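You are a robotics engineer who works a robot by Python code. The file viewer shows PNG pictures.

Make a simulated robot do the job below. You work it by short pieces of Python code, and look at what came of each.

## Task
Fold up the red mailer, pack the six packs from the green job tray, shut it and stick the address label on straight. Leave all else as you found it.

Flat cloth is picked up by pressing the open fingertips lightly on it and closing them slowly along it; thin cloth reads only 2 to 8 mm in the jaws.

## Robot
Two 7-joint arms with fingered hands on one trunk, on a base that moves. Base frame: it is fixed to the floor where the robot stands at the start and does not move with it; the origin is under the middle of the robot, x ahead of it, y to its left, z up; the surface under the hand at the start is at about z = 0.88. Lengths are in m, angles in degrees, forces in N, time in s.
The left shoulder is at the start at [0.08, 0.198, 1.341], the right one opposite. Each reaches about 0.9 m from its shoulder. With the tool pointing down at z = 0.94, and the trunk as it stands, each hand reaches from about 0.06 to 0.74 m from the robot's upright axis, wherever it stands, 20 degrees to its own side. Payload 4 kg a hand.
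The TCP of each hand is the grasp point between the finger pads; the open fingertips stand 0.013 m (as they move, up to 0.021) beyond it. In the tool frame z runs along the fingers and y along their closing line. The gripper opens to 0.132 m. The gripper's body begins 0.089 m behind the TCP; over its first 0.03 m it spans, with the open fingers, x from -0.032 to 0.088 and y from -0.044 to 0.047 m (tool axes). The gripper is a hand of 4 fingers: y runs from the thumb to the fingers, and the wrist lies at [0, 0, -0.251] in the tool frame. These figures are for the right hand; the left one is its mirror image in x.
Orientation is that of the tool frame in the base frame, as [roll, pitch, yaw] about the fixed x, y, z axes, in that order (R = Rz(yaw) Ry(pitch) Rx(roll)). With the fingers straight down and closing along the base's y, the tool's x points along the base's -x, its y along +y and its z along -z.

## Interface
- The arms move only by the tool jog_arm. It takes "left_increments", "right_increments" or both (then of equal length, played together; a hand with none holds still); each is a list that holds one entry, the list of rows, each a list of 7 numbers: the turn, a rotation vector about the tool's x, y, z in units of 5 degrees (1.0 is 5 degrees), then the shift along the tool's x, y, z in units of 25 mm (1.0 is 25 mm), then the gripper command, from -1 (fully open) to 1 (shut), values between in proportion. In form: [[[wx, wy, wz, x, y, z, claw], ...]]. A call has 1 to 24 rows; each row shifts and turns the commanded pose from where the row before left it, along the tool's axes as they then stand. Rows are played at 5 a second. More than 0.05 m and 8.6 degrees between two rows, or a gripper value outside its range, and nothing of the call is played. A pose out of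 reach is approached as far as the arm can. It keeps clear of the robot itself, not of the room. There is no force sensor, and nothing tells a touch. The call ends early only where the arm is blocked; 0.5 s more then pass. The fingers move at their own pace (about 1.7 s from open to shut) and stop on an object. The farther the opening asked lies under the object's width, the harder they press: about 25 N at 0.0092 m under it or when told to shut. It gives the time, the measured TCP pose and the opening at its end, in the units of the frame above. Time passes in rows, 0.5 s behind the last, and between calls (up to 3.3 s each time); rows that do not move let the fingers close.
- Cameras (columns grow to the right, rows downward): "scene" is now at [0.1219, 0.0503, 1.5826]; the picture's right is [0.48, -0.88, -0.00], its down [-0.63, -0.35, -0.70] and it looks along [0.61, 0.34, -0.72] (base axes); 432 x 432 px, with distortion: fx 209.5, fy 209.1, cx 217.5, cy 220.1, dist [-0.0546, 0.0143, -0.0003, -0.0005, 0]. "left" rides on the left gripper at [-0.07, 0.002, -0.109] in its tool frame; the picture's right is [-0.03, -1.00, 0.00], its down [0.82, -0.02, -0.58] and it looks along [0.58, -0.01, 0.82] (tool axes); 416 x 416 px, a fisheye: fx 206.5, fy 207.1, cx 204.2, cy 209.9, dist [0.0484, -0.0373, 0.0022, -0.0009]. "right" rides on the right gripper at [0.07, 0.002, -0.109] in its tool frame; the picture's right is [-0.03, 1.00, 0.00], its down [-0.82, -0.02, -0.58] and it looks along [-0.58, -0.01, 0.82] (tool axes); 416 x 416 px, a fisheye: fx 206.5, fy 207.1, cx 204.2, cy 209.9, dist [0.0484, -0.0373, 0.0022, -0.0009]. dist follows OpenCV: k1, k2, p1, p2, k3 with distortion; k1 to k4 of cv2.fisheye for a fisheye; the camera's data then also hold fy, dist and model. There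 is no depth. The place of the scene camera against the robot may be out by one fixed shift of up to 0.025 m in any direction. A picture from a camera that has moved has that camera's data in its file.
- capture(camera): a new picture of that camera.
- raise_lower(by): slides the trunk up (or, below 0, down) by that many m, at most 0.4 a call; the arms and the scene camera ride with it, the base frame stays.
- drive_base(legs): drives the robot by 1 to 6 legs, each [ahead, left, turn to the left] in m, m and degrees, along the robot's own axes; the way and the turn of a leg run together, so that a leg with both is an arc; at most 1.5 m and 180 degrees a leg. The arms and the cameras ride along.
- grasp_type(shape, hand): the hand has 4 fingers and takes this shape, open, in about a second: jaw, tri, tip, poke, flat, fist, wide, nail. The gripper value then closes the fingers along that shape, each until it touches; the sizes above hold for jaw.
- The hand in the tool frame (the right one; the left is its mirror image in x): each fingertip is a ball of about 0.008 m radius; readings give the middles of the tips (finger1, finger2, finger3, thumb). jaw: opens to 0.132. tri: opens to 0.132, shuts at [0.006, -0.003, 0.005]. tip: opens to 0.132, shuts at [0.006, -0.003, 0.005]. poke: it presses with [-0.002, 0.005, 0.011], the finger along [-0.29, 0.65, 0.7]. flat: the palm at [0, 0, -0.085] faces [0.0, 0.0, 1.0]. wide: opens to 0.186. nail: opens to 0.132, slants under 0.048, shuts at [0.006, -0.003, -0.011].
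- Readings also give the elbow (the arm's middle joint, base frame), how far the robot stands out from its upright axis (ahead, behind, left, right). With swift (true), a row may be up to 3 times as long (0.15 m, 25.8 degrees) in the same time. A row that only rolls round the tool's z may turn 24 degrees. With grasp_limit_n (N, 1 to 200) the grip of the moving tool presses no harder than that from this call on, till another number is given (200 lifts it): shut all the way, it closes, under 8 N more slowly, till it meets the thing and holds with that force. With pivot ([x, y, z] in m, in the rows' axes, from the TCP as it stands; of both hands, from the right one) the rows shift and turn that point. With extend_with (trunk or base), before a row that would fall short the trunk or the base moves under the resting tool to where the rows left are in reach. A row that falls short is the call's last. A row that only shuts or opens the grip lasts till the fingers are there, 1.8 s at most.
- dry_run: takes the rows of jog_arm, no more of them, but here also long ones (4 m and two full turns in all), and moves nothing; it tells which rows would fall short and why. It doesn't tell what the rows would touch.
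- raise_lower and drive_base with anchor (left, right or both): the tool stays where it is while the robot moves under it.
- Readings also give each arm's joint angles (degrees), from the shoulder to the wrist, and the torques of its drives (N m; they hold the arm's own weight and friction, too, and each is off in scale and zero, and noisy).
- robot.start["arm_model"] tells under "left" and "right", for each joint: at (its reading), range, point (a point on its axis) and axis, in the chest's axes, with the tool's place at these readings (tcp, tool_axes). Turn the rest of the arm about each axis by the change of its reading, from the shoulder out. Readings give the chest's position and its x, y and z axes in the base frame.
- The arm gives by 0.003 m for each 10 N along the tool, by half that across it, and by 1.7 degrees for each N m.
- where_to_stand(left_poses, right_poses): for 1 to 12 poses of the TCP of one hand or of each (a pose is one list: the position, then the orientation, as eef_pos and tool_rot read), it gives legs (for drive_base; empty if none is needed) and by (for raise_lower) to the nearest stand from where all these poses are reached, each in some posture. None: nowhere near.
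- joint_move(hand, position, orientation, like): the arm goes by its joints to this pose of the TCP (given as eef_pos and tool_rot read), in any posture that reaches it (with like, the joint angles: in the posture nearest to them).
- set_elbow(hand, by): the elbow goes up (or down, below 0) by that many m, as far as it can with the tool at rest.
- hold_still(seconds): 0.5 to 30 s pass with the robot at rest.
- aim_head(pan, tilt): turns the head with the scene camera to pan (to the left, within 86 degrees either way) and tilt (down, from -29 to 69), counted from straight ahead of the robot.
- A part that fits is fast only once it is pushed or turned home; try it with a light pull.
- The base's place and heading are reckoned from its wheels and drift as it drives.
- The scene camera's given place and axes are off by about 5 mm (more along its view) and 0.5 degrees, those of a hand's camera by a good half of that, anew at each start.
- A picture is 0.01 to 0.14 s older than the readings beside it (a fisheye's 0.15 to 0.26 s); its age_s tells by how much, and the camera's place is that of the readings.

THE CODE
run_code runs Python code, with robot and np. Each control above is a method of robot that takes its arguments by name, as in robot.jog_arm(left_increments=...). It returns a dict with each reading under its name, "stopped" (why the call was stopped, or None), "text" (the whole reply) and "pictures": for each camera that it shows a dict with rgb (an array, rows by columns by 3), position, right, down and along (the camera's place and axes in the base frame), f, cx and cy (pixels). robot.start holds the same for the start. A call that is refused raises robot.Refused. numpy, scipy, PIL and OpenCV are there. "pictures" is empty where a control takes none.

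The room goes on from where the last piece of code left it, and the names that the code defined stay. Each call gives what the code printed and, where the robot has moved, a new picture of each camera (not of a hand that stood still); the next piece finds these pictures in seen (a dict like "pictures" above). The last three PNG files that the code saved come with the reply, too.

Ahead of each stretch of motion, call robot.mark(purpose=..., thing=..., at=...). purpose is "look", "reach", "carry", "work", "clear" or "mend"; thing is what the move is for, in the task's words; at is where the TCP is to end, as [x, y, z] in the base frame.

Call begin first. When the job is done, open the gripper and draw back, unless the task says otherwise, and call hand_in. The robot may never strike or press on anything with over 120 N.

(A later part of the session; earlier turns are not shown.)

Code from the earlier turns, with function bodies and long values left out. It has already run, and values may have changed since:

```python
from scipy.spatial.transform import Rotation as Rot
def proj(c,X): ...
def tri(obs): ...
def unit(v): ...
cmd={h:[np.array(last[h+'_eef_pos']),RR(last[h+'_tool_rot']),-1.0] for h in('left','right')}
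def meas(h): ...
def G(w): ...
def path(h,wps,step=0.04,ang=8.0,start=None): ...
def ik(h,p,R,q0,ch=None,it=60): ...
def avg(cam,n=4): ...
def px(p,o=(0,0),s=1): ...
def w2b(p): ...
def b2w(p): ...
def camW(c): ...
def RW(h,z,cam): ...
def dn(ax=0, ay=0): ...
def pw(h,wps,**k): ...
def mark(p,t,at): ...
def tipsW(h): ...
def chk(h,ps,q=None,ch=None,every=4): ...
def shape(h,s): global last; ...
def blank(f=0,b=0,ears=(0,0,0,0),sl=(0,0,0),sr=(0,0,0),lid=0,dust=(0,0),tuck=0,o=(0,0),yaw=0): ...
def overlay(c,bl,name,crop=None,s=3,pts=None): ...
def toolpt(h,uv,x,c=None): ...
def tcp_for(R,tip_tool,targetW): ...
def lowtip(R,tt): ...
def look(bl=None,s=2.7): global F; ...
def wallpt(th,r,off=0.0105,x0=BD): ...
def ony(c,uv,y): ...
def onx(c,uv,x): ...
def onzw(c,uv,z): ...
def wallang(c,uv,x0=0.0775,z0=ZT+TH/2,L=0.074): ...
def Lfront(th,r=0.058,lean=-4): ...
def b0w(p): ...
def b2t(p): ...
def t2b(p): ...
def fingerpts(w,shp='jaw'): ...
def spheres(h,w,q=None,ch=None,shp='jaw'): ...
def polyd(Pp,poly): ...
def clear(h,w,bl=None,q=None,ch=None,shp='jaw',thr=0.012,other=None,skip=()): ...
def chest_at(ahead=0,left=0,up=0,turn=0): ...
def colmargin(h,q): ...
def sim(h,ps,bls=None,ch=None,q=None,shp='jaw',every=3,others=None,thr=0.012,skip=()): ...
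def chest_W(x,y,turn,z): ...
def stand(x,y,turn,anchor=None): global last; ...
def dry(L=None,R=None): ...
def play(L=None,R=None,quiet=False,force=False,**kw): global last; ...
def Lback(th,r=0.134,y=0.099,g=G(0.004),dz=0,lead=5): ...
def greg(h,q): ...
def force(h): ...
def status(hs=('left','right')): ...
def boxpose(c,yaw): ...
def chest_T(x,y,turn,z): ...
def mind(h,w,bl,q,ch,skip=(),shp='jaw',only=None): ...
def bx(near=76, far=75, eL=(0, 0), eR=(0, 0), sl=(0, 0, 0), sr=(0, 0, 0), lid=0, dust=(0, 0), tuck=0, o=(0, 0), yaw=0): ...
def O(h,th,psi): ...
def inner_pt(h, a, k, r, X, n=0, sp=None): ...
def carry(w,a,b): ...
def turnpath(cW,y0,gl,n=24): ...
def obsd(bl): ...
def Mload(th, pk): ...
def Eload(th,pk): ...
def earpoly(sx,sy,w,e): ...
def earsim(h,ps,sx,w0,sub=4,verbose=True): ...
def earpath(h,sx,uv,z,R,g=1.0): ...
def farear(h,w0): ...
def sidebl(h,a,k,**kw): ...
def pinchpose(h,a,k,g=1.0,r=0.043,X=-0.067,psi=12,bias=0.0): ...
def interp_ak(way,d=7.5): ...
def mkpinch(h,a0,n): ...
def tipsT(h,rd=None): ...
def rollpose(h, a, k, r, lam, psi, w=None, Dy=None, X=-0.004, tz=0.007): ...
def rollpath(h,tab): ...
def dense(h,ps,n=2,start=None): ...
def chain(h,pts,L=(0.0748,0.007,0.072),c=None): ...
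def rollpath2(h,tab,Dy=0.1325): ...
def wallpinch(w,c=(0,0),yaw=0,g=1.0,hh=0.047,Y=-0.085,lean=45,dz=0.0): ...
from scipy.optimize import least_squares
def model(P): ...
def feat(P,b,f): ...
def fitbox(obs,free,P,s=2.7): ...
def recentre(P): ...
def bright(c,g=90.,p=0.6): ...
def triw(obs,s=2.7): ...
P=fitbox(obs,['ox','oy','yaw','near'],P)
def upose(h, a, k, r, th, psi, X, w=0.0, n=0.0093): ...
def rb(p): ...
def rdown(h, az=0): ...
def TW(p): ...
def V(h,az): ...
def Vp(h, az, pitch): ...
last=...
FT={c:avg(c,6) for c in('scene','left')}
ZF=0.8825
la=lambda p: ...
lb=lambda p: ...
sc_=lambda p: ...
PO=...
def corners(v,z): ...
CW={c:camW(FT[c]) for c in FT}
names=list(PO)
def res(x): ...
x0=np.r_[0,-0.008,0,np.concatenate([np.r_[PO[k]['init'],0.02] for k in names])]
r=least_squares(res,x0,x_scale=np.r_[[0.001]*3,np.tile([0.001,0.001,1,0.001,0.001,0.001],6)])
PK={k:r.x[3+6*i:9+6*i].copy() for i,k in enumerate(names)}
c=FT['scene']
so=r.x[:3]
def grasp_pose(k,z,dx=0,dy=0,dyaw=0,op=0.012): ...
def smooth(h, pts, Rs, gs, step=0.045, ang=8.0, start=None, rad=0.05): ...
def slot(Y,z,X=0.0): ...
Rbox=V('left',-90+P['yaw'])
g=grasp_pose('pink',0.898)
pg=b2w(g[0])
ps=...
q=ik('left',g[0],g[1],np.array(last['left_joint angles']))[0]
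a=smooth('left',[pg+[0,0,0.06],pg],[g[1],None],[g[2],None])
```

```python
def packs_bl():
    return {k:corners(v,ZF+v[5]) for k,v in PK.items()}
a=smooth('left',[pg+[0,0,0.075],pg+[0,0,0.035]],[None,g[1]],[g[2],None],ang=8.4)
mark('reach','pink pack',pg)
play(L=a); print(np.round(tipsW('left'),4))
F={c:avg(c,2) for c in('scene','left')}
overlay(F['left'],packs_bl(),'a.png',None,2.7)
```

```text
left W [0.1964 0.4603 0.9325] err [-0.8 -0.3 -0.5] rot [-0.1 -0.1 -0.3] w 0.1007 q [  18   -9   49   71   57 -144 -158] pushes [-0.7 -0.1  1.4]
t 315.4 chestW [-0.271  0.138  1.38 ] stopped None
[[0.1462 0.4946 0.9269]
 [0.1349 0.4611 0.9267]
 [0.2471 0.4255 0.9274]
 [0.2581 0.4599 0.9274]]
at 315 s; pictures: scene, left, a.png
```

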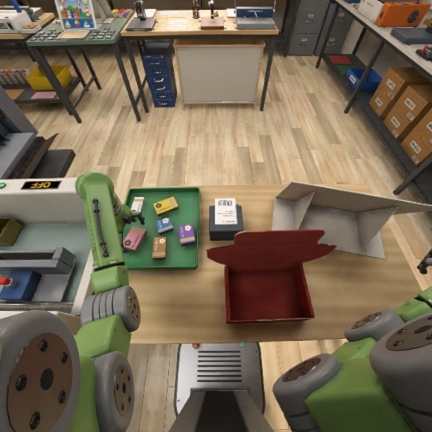

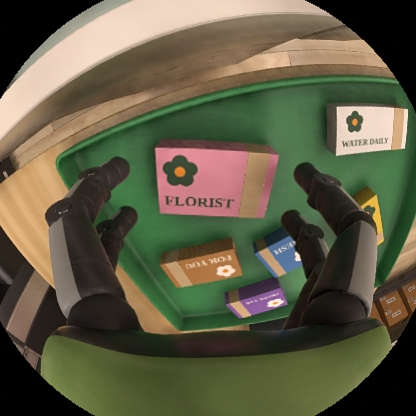

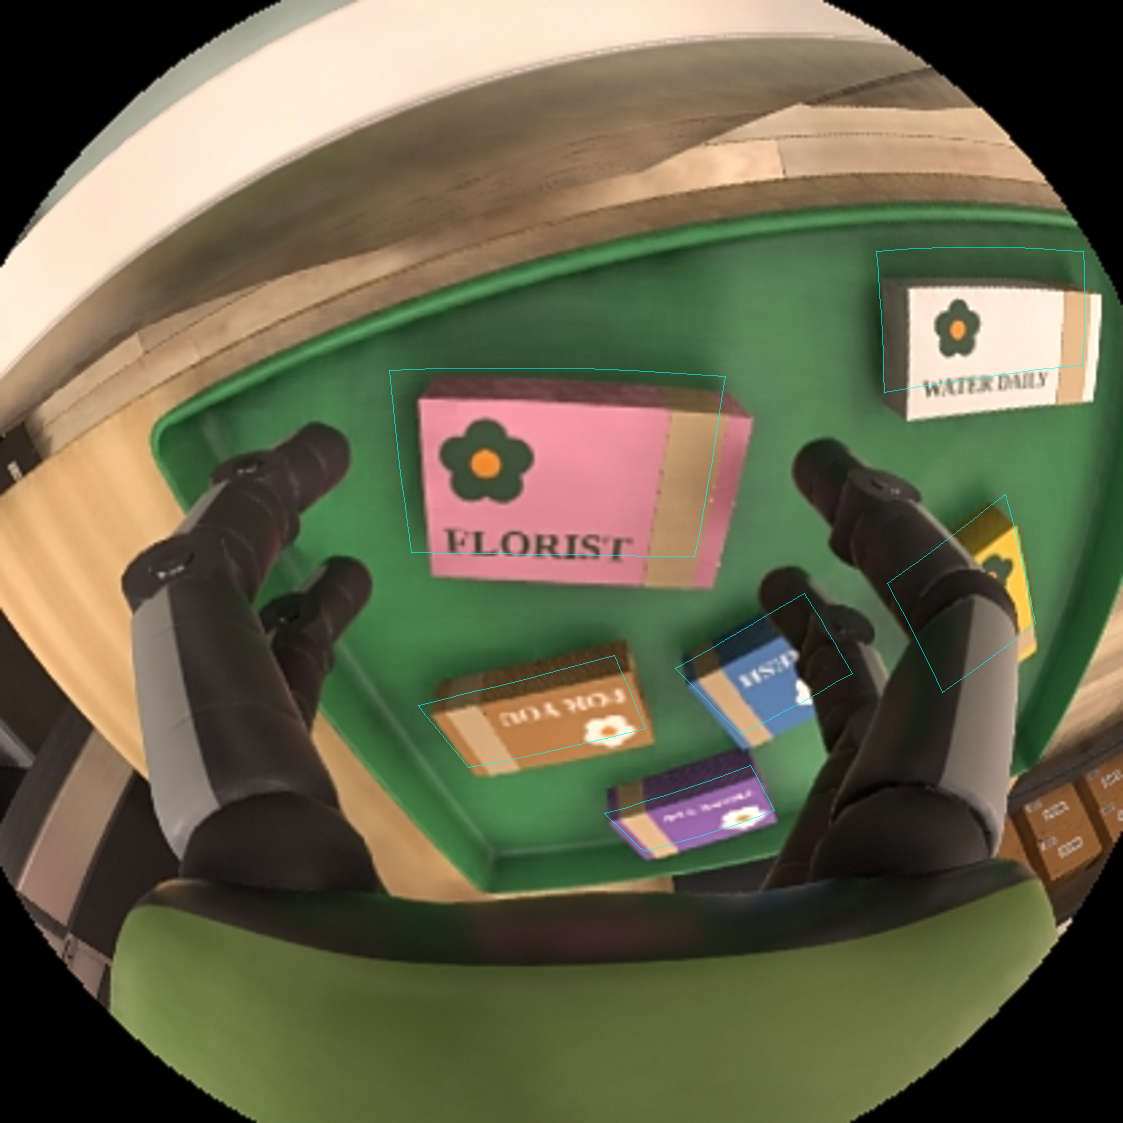

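```python
F2=dict(F); p2,R2=meas('left'); tips2=np.array(last['left_fingertips'])
c2=F2['left']
print(np.round((proj(c2,p2+R2.apply(tips2))+0.5)*2.7,0))
print({k:(np.round(v,4) if k!='rgb' and not isinstance(v,str) else None) for k,v in c2.items()})
overlay(c2,None,'a.png',(145,130,305,330),5.5); overlay(c2,None,'b.png',(300,70,416,260),5.5)
```

```text
[[306. 458.]
 [331. 580.]
 [771. 591.]
 [806. 468.]]
{'position': array([ 0.7923, -0.1138,  1.0404]), 'right': array([-0.9985,  0.0552,  0.0032]), 'down': array([0.0469, 0.8143, 0.5785]), 'along': array([ 0.0294,  0.5778, -0.8157]), 'f': np.float64(206.5), 'cx': np.float64(204.2), 'cy': np.float64(209.9), 'fy': np.float64(207.1), 'dist': array([ 0.0484, -0.0373,  0.0022, -0.0009]), 'model': None, 'age_s': np.float64(0.229), 'rgb': None}
at 315 s; pictures: a.png, b.png
```

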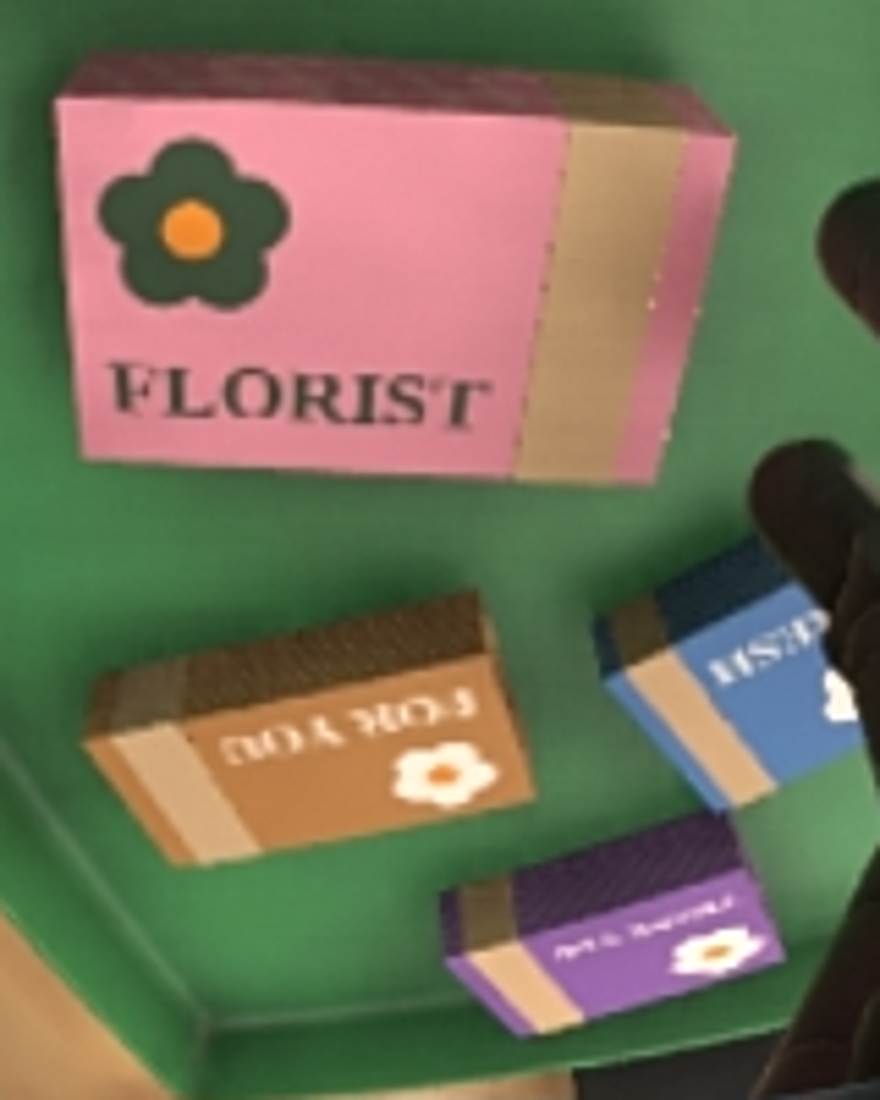

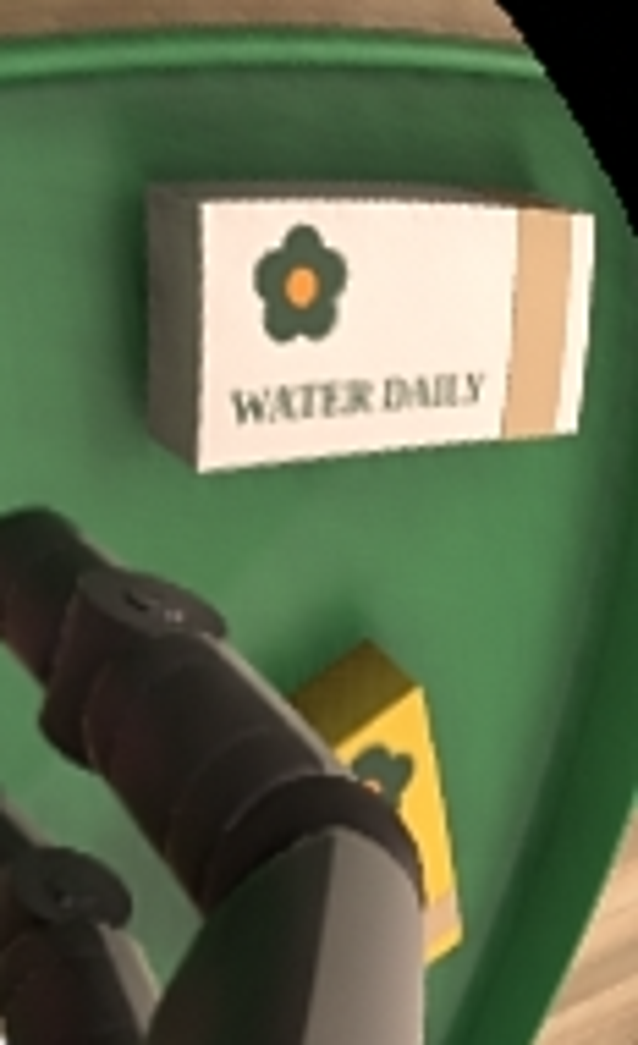

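```python
def corr(c,k):
    d=dict(c); M=np.c_[c['right'],c['down'],c['along']]; d['position']=c['position']+M@k[:3]; M2=M@Rot.from_rotvec(np.radians(k[3:])).as_matrix()
    d['right'],d['down'],d['along']=M2.T; return d
m1=lambda p:('l2',px(p,(145,130),5.5)); m2=lambda p:('l2',px(p,(300,70),5.5))
PO2={k:{a:list(v[a]) for a in('top','bot')} for k,v in PO.items()}
for k,t,b_ in(('pink',((56,97),(737,135),(658,485),(82,457)),((88,52),(688,88))),('brown',((82,740),(497,652),(537,800),(172,866)),((95,678),(481,588))),('purple',((445,958),(750,865),(786,957),(520,1037)),((440,892),(728,803))),('blue',((602,676),(722,813)),((591,620),))):
    PO2[k]['top']+=[m1(p) for p in t]; PO2[k]['bot']+=[m1(p) for p in b_]
for k,t,b_ in(('white',((201,203),(596,213),(578,433),(198,472)),((147,185),(150,432))),('yellow',((422,685),(464,943)),((370,639),))):
    PO2[k]['top']+=[m2(p) for p in t]; PO2[k]['bot']+=[m2(p) for p in b_]
CW['l2']=camW(c2); tw=b2w(p2+R2.apply(tips2)); tuv=np.array([px(p,s=2.7) for p in((319,454),(343,585),(789,595),(824,468))])
def res(x):
    out=[]; K=x[-7:-1]; zf=x[-1]; C_={'scene':CW['scene'],'left':corr(CW['left'],K),'l2':corr(CW['l2'],K)}
    for i,k in enumerate(names):
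        v=x[3+6*i:9+6*i]
        for key,z in(('top',zf+v[5]),('bot',zf)):
            for c,uv in PO2[k][key]:
                d=proj(C_[c],corners(v,z)+(x[:3] if c=='scene' else 0))-uv; out.append(d[np.argmin((d**2).sum(1))])
    return np.r_[np.concatenate(out),(proj(C_['l2'],tw)-tuv).ravel()*0.4,x[2]*30,K[:3]/0.003*0.4,K[3:]/0.4*0.4,(zf-0.883)/0.004*0.4]
x0=np.r_[r.x,np.zeros(6),ZF]
r2=least_squares(res,x0,x_scale=np.r_[[0.001]*3,np.tile([0.001,0.001,1,0.001,0.001,0.001],6),[0.001]*3,[0.2]*3,0.001])
np.set_printoptions(suppress=True)
print('scene offset',np.round(r2.x[:3],4),'rms',np.sqrt(np.mean(r2.fun**2)),'K',np.round(r2.x[-7:-1],4),'floor',r2.x[-1])
PK={k:r2.x[3+6*i:9+6*i].copy() for i,k in enumerate(names)}; ZF=r2.x[-1]; KL=r2.x[-7:-1]; SO=r2.x[:3]
for k,v in PK.items(): print(k,np.round(v,4))
CL1=corr(FT['left'],KL); CL2=corr(c2,KL)
print('rim corner',tri([(camW(CL1),px((826,130),s=2.7)),(camW(CL2),px((158,428),s=2.7))]))
print('rim corner',tri([(camW(CL1),px((172,143),s=2.7)),(camW(CL2),px((485,890),s=2.7))]))
for z in(0.95,1.0): print(z,'machine v1',[np.round(onzw(CL1,px(p,s=2.7),z),3) for p in((933,80),(915,270),(872,445))],'v2',[np.round(onzw(CL2,px(p,s=2.7),z),3) for p in((100,275),(400,108),(800,35))])
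print('box by scene',[np.round(onzw(FT['scene'],px(p,(90,110),4),0.955+SO[2])-SO,4) for p in((548,842),(901,830),(549,617),(850,615))])
overlay(CL2,packs_bl(),'a.png',None,2.7)
```

```text
scene offset [-0.0035 -0.0034  0.017 ] rms 0.7322826149735094 K [-0.0024 -0.0024  0.     -0.7369 -0.3687 -0.9244] floor 0.8847023215048007
brown [0.1606 0.3542 3.7156 0.0811 0.0458 0.0158]
purple [ 0.2147  0.2608 13.1175  0.0747  0.052   0.0195]
blue [ 0.2557  0.3499 23.769   0.0554  0.0566  0.0137]
pink [  0.1982   0.4534 -17.7511   0.0876   0.0574   0.0176]
yellow [  0.347    0.3564 117.5896   0.0883   0.0542   0.0178]
white [ 0.3425  0.4743 -1.7644  0.0882  0.0395  0.0163]
rim corner (array([0.07818313, 0.5146298 , 0.89774093]), [array([-0.1,  0.1]), array([-0.1, -0. ])])
rim corner (array([0.08714161, 0.22080665, 0.91217001]), [array([ 1.1, -2.2]), array([1.9, 0.5])])
0.95 machine v1 [array([0.049, 0.537, 0.95 ]), array([0.134, 0.54 , 0.95 ]), array([0.212, 0.542, 0.95 ])] v2 [array([0.131, 0.553, 0.95 ]), array([0.195, 0.552, 0.95 ]), array([0.257, 0.552, 0.95 ])]
1.0 machine v1 [array([0.071, 0.504, 1.   ]), array([0.135, 0.506, 1.   ]), array([0.194, 0.508, 1.   ])] v2 [array([0.177, 0.539, 1.   ]), array([0.205, 0.539, 1.   ]), array([0.232, 0.539, 1.   ])]
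box by scene [array([-0.0846,  0.1181,  0.955 ]), array([-0.0782, -0.1285,  0.955 ]), array([0.0781, 0.1148, 0.955 ]), array([ 0.0798, -0.1235,  0.955 ])]
at 315 s; pictures: a.png
```

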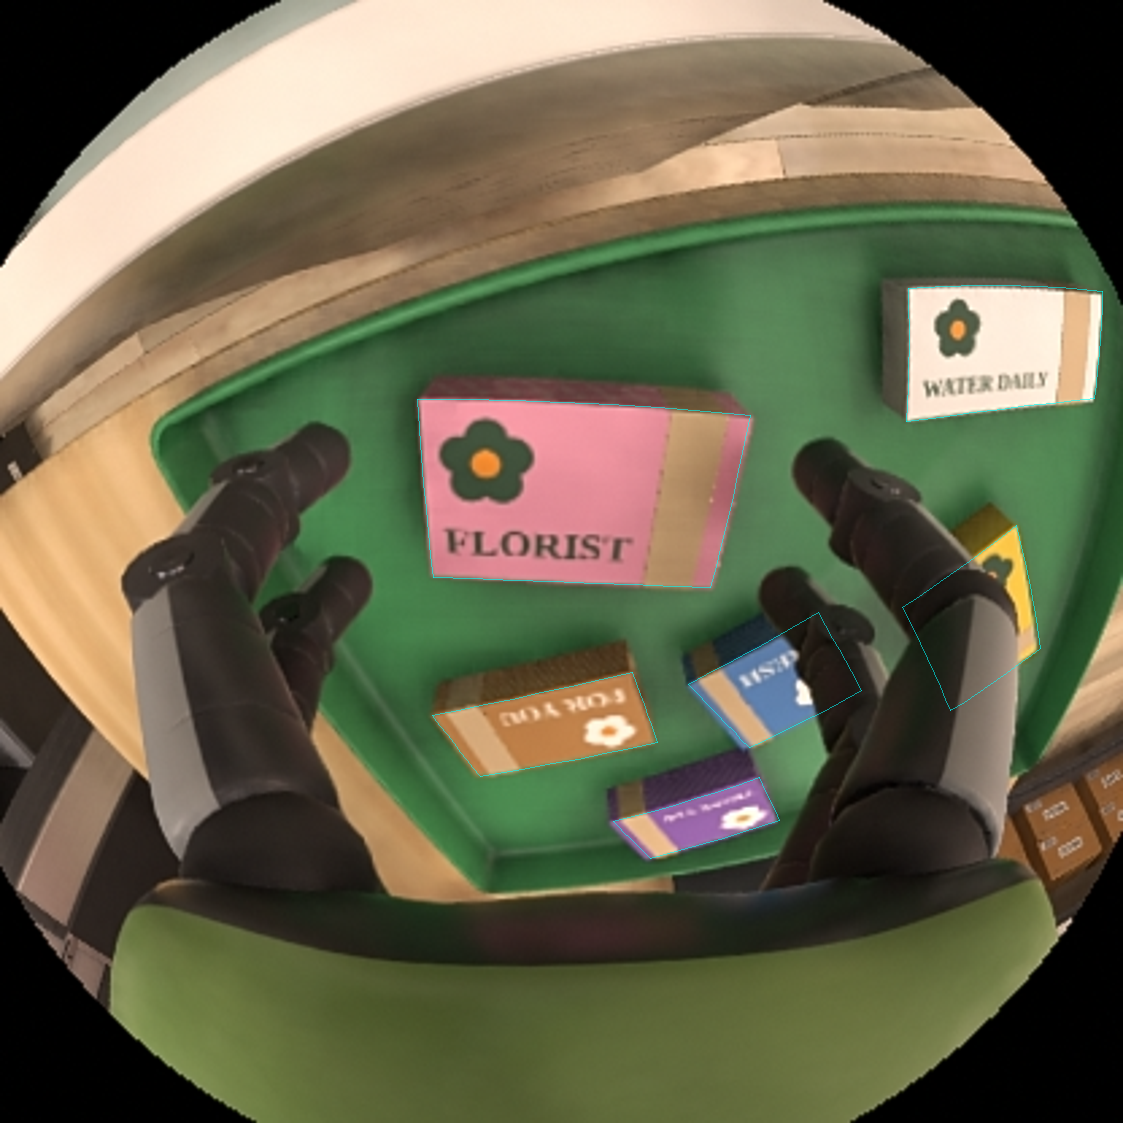

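```python
avg0=avg
def avg(cam,n=4):
    c=avg0(cam,n); return corr(c,KL) if cam=='left' else c
P.update(ox=-0.001,oy=-0.005,yaw=0.9); Rbox=V('left',-90+P['yaw'])
ZG=0.8995
def grip(g,name):
    pg=b2w(g[0])
    ps=path('left',[(w2b(pg+[0,0,0.014]),g[1],g[2],{'n':2}),(g[0],g[1],None,{'n':1}),(None,None,None,{'n':1}),(None,None,1.0,{'n':1})])
    mark('reach',name+' pack',pg)
    ok=play(L=ps,grasp_limit_n=12); print(np.round(tipsW('left'),4)); return ok
def carry(name,Y,z,via=((0.09,0.29,0.982),)):
    pg=b2w(cmd['left'][0])
    ps=smooth('left',[pg+[0,0,0.066],*via,slot(0.235,0.985,-0.004),slot(Y,0.985,-0.002),slot(Y,z)],[cmd['left'][1]]+[None]*len(via)+[None,Rbox,None],[None]*(4+len(via)),rad=0.04)
    mark('carry',name+' pack',slot(Y,z))
    return ps
g=grasp_pose('pink',ZG)
if grip(g,'pink') and abs(last['left_gripper_width']-PK['pink'][3])<0.012:
    play(L=carry('pink',-0.064,0.962))
    F={c:avg(c,2) for c in('scene','left')}; overlay(F['left'],model(P),'a.png',None,2.7)
```

```text
left W [0.1985 0.4524 0.8994] err [ 0.3 -1.  -0.1] rot [ 0.  -0.2 -0. ] w 0.0815 q [  17   -8   42   72   51 -136 -164] pushes [-0.4 -0.5  1.5]
t 318.0 chestW [-0.272  0.138  1.38 ] stopped None
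[[0.1579 0.4839 0.8949]
 [0.1473 0.4495 0.8939]
 [0.2391 0.4198 0.8949]
 [0.2515 0.4543 0.8943]]
left W [-0.0013 -0.069   0.9608] err [-1.3  0.  -1.2] rot [0.1 0.1 0. ] w 0.0805 q [ -65   -8   71   43   50 -134  -65] pushes [0.1 0.2 0.5]
t 321.7 chestW [-0.271  0.135  1.375] stopped None
at 322 s; pictures: scene, left, a.png
```

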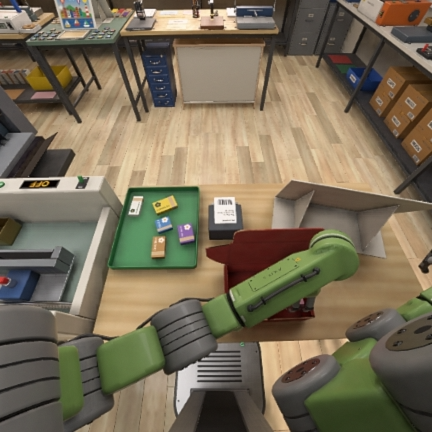

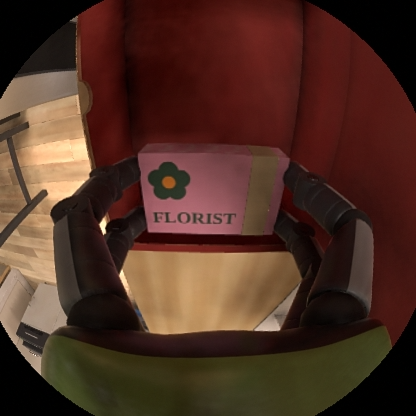

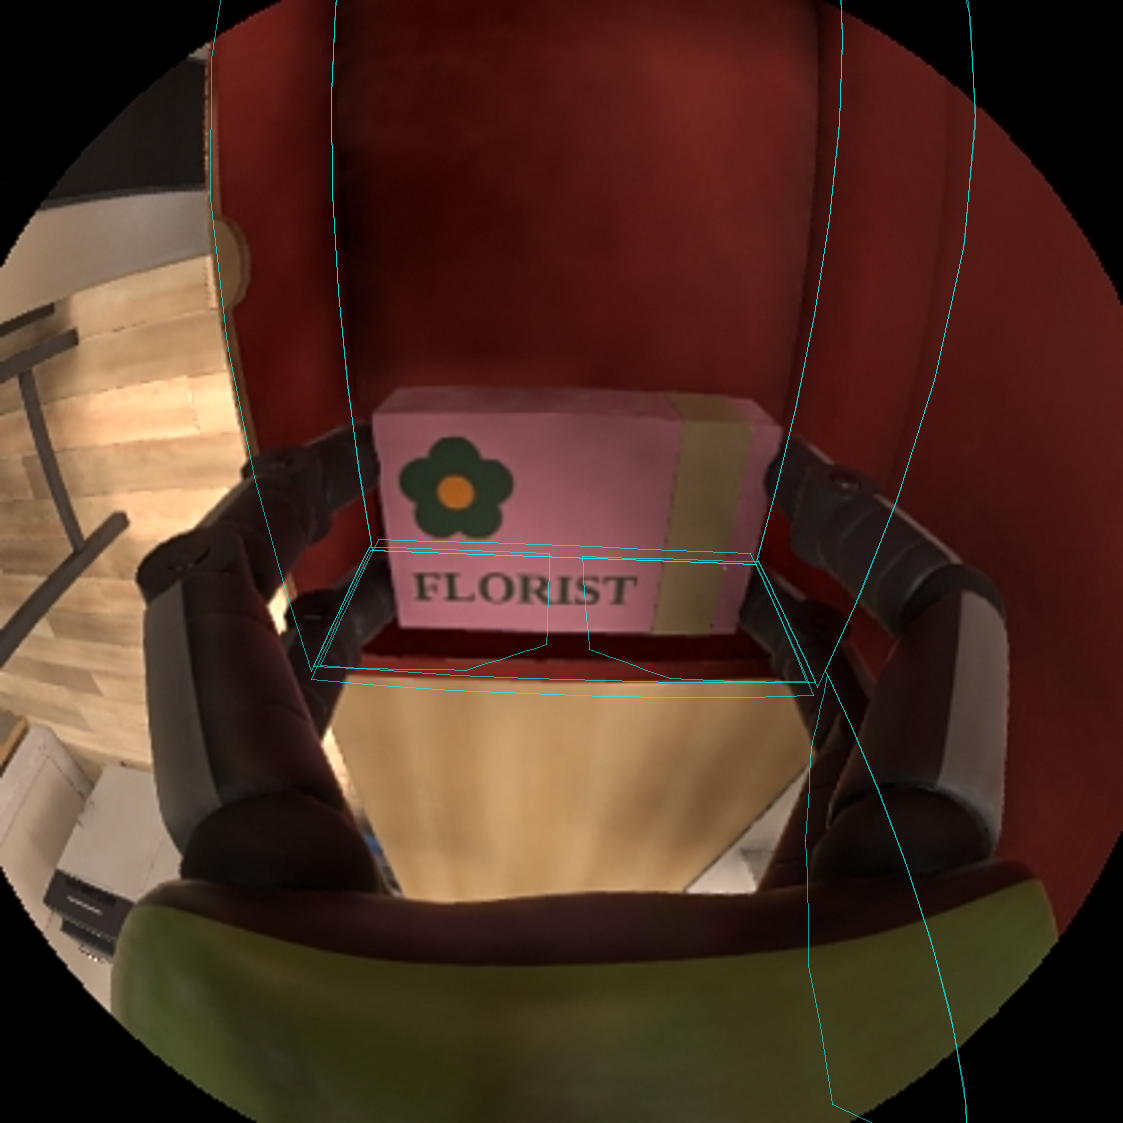

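```python
P.update(ox=-0.003,oy=0.001,yaw=1.2); Rbox=V('left',-90+P['yaw'])
ZP=ZG-0.002
def put(name,Y,z):
    ps=pw('left',[(slot(Y,z+0.02),Rbox,1.0),(slot(Y,z),Rbox,1.0,{'n':2})],step=0.03)
    ps+=path('left',[(None,None,G(PK[name][3]+0.007),{'n':1})],start=ps[-1])
    return ps
def back(g,Y,start,via=((0.09,0.29,0.982),),h=0.035):
    pg=b2w(g[0])
    return smooth('left',[slot(Y,0.99),slot(0.235,0.985,-0.004),*via,pg+[0,0,0.07],pg+[0,0,h]],[Rbox,Rbox]+[None]*len(via)+[g[1],None],[None,None]+[None]*len(via)+[g[2],None],start=start,rad=0.04,ang=8.4)
ps=put('pink',-0.064,ZP)
mark('carry','pink pack',slot(-0.064,ZP))
play(L=ps); print(np.round(tipsW('left'),4))
F={c:avg(c,2) for c in('scene','left')}; overlay(F['left'],model(P),'a.png',None,2.7)
g=grasp_pose('yellow',ZG); ps=back(g,-0.064,None)
sim('left',ps,model(P),every=4,thr=0.008); print(dry(ps),len(ps))
print(np.round(onzw(F['scene'],(102,178),1.02+SO[2])-SO,3),np.round(onzw(F['scene'],(97,191),1.02+SO[2])-SO,3))
```

```text
left W [-0.0035 -0.0648  0.8971] err [-1.8 -1.8 -0.4] rot [ 0. -0. -0.] w 0.0918 q [ -65   -8   61   45   42 -123  -72] pushes [ 0.2 -0.5  0.3]
t 323.6 chestW [-0.272  0.137  1.374] stopped None
[[-0.0588 -0.0476  0.8921]
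 [-0.0586 -0.0837  0.8913]
 [ 0.0522 -0.0817  0.8921]
 [ 0.0527 -0.0456  0.8915]]
l 0 [-0.002 -0.063  0.942] [ -64   -9   69   45   48 -131  -67]   
l 4 [-0.007  0.083  0.988] [ -53  -48   90   69   58 -145  -68]   
l 8 [0.009 0.244 0.984] [ -24  -65   80   97   60 -148  -89]   
l 12 [0.104 0.292 0.981] [  -8  -49   87   74   58 -146  -74]   
l 16 [0.207 0.32  0.976] [  -2  -22   82   48   53 -138  -52]   
l 20 [0.31  0.347 0.971] [   1   10   65   27   45 -126  -30]   
l 22 [0.347 0.356 0.934] [   2   23   49   22   38 -115  -27]   tip-tray 6
True 23
[0.377 0.569 1.02 ] [0.315 0.568 1.02 ]
at 324 s; pictures: scene, left, a.png
```

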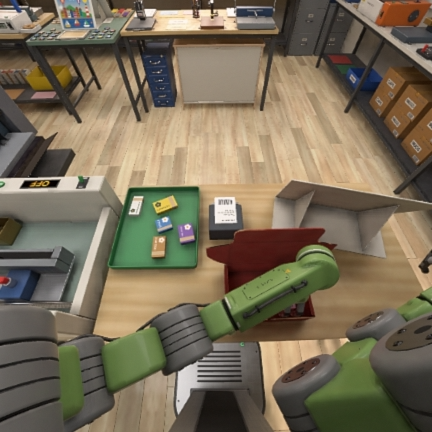

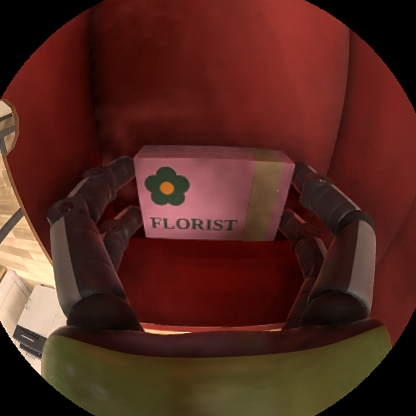

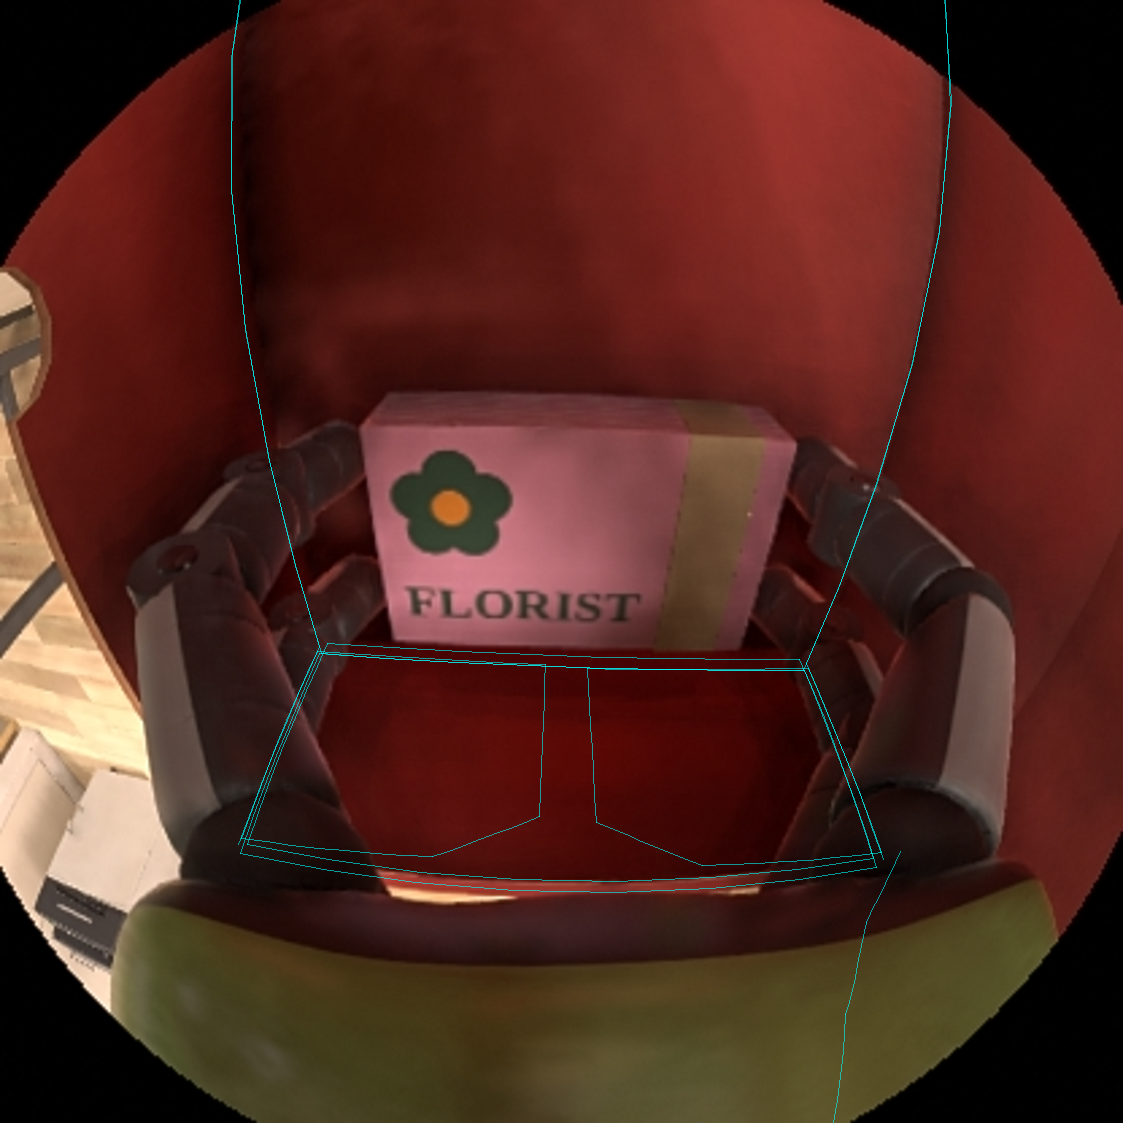

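```python
del PK_done if False else None
```

```text
Traceback (most recent call last):
  File "code181", line 1
    del PK_done if False else None
        ^^^^^^^^^^^^^^^^^^^^^^^^^^
SyntaxError: cannot delete conditional expression
at 324 s; pictures: none, as the robot has not moved
```

```python
mark('reach','yellow pack',b2w(g[0]))
play(L=ps)
F={c:avg(c,2) for c in('scene','left')}; overlay(F['left'],packs_bl(),'a.png',None,2.7)
```

```text
left W [0.3463 0.3571 0.9352] err [-0.7  0.6  0.7] rot [-0.1  0.2  0.1] w 0.098 q [   2   21   53   19   38 -114  -27] pushes [ 0.1 -0.   0.2]
t 328.8 chestW [-0.27   0.137  1.374] stopped None
at 329 s; pictures: scene, left, a.png
```

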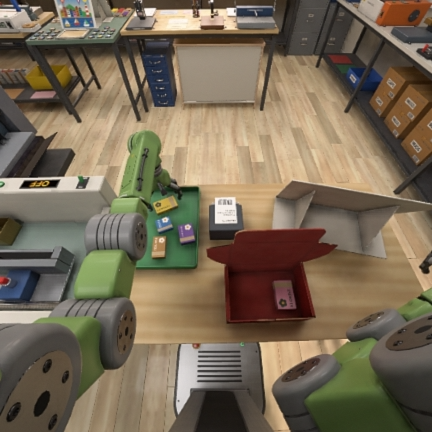

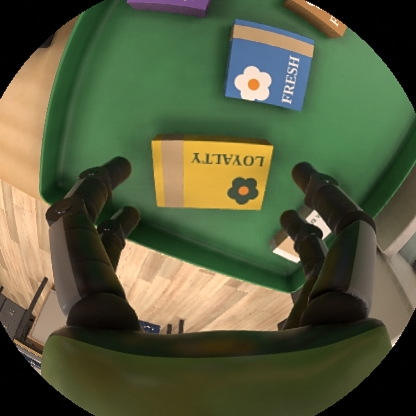

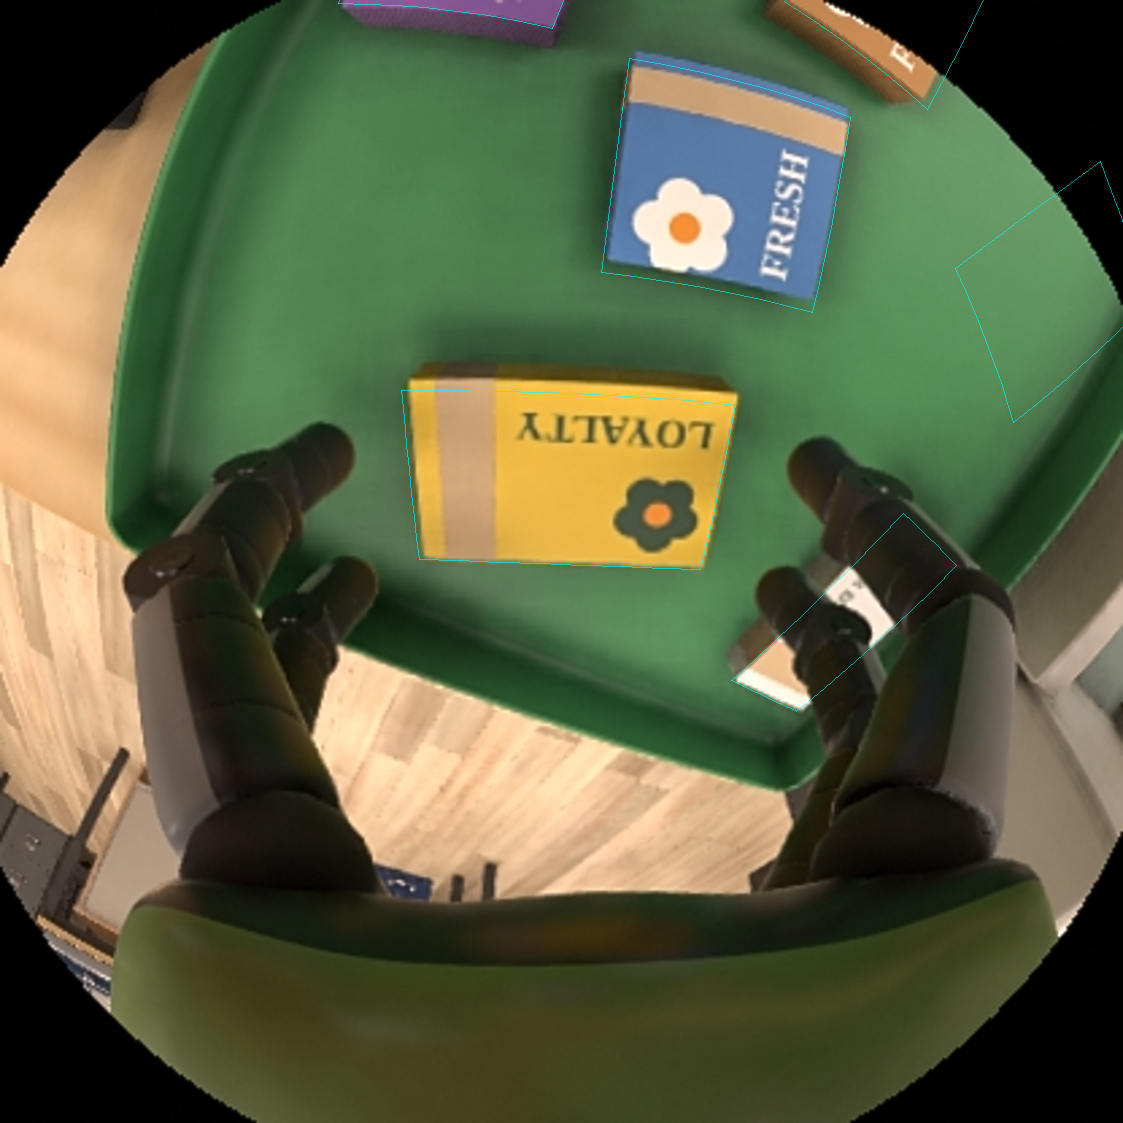

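```python
import inspect
grip(g,'yellow'); look()
```

```text
left W [0.3464 0.3554 0.8985] err [-0.6 -1.  -1. ] rot [-0.1  0.  -0.1] w 0.0806 q [   2   22   47   20   35 -108  -30] pushes [-0.6 -0.1  1.1]
t 331.7 chestW [-0.27   0.136  1.374] stopped None
[[0.3525 0.3043 0.8937]
 [0.3848 0.3217 0.8936]
 [0.3395 0.4073 0.8937]
 [0.3063 0.3917 0.8939]]
at 332 s; pictures: scene, left, a.png, b.png, c.png
```

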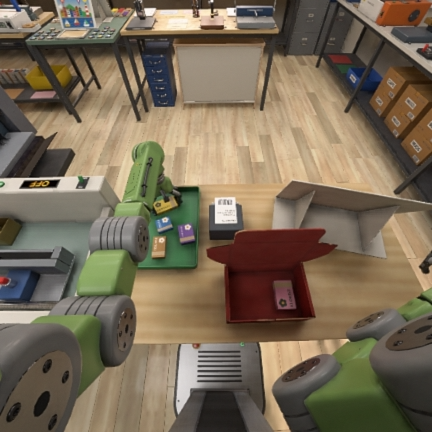

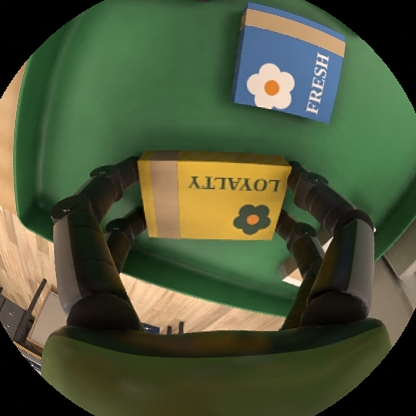

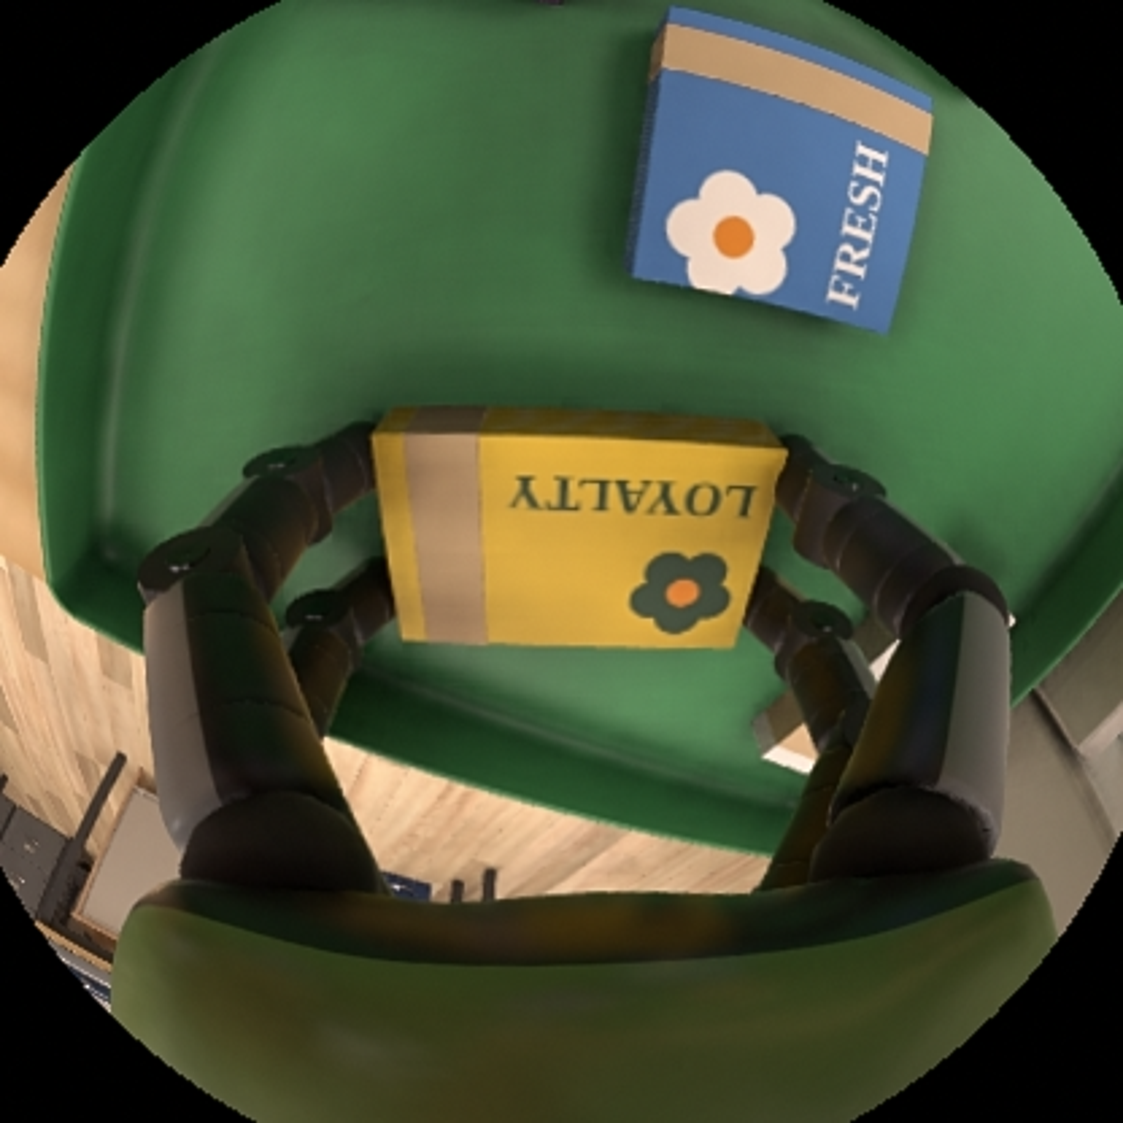

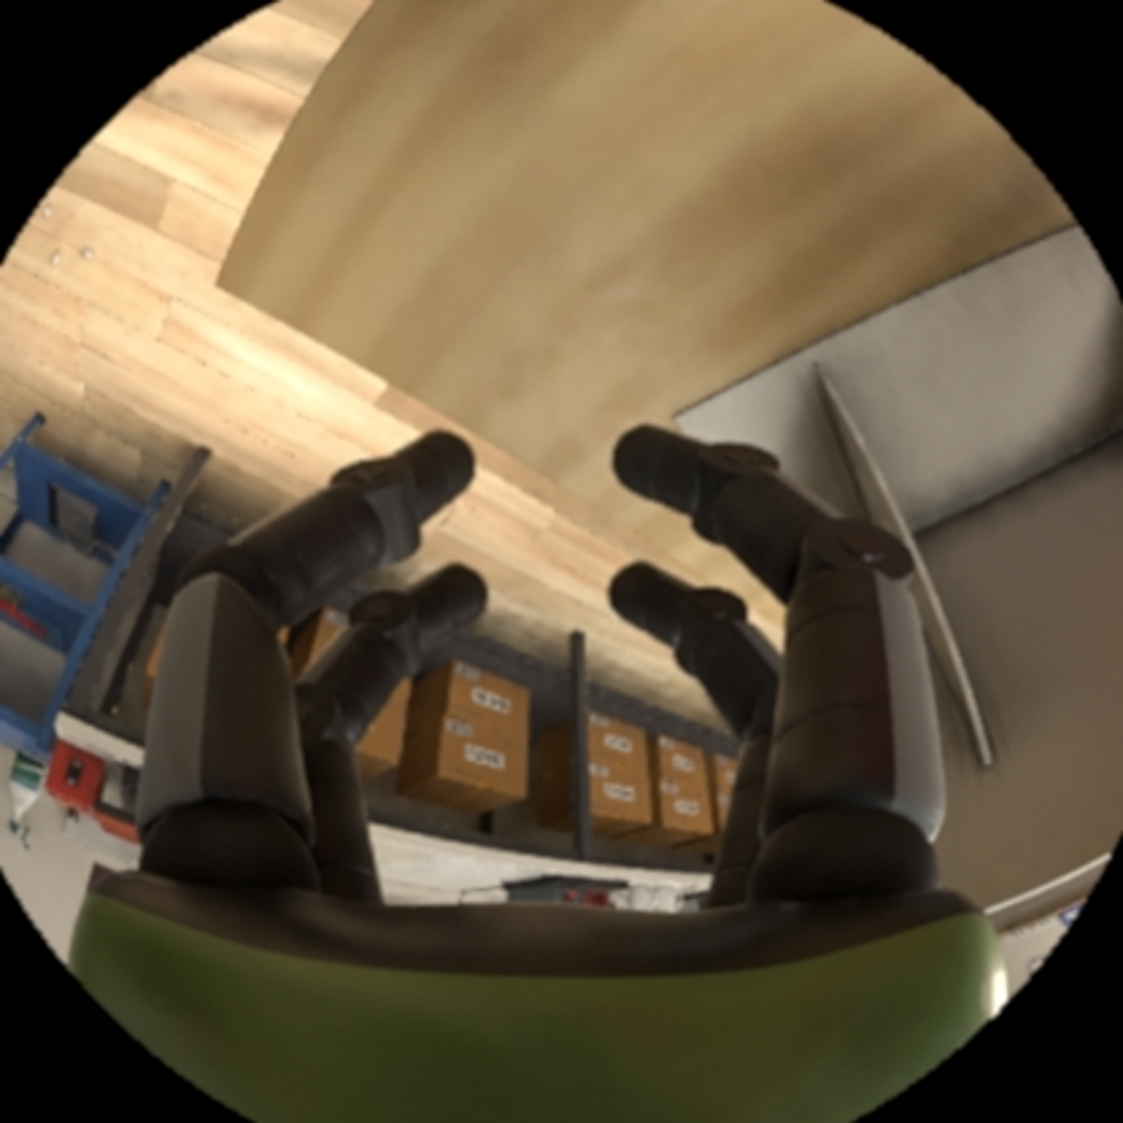

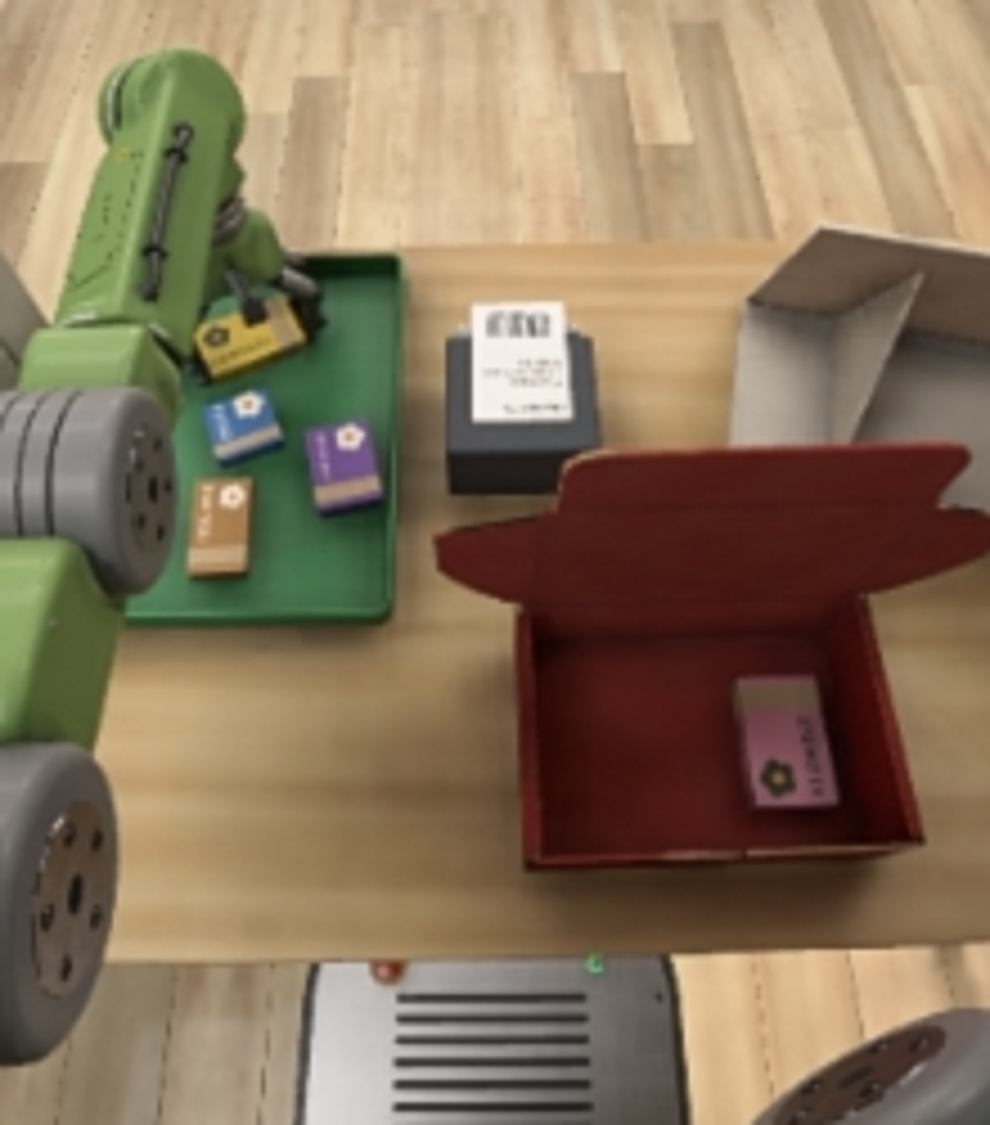

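```python
v=list(PK['yellow']); v[3]=0.084; PK['yellow']=tuple(v)
ps=carry('yellow',0.0,0.945)
print(len(ps)); play(L=ps); look()
```

```text
17
left W [-0.006  -0.0002  0.9436] err [-3.  -1.2 -1.4] rot [-0.1 -0.1  0.1] w 0.08 q [ -61  -24   71   61   53 -138  -65] pushes [0.  0.  0.4]
t 335.8 chestW [-0.271  0.138  1.374] stopped None
at 336 s; pictures: scene, left, a.png, b.png, c.png
```

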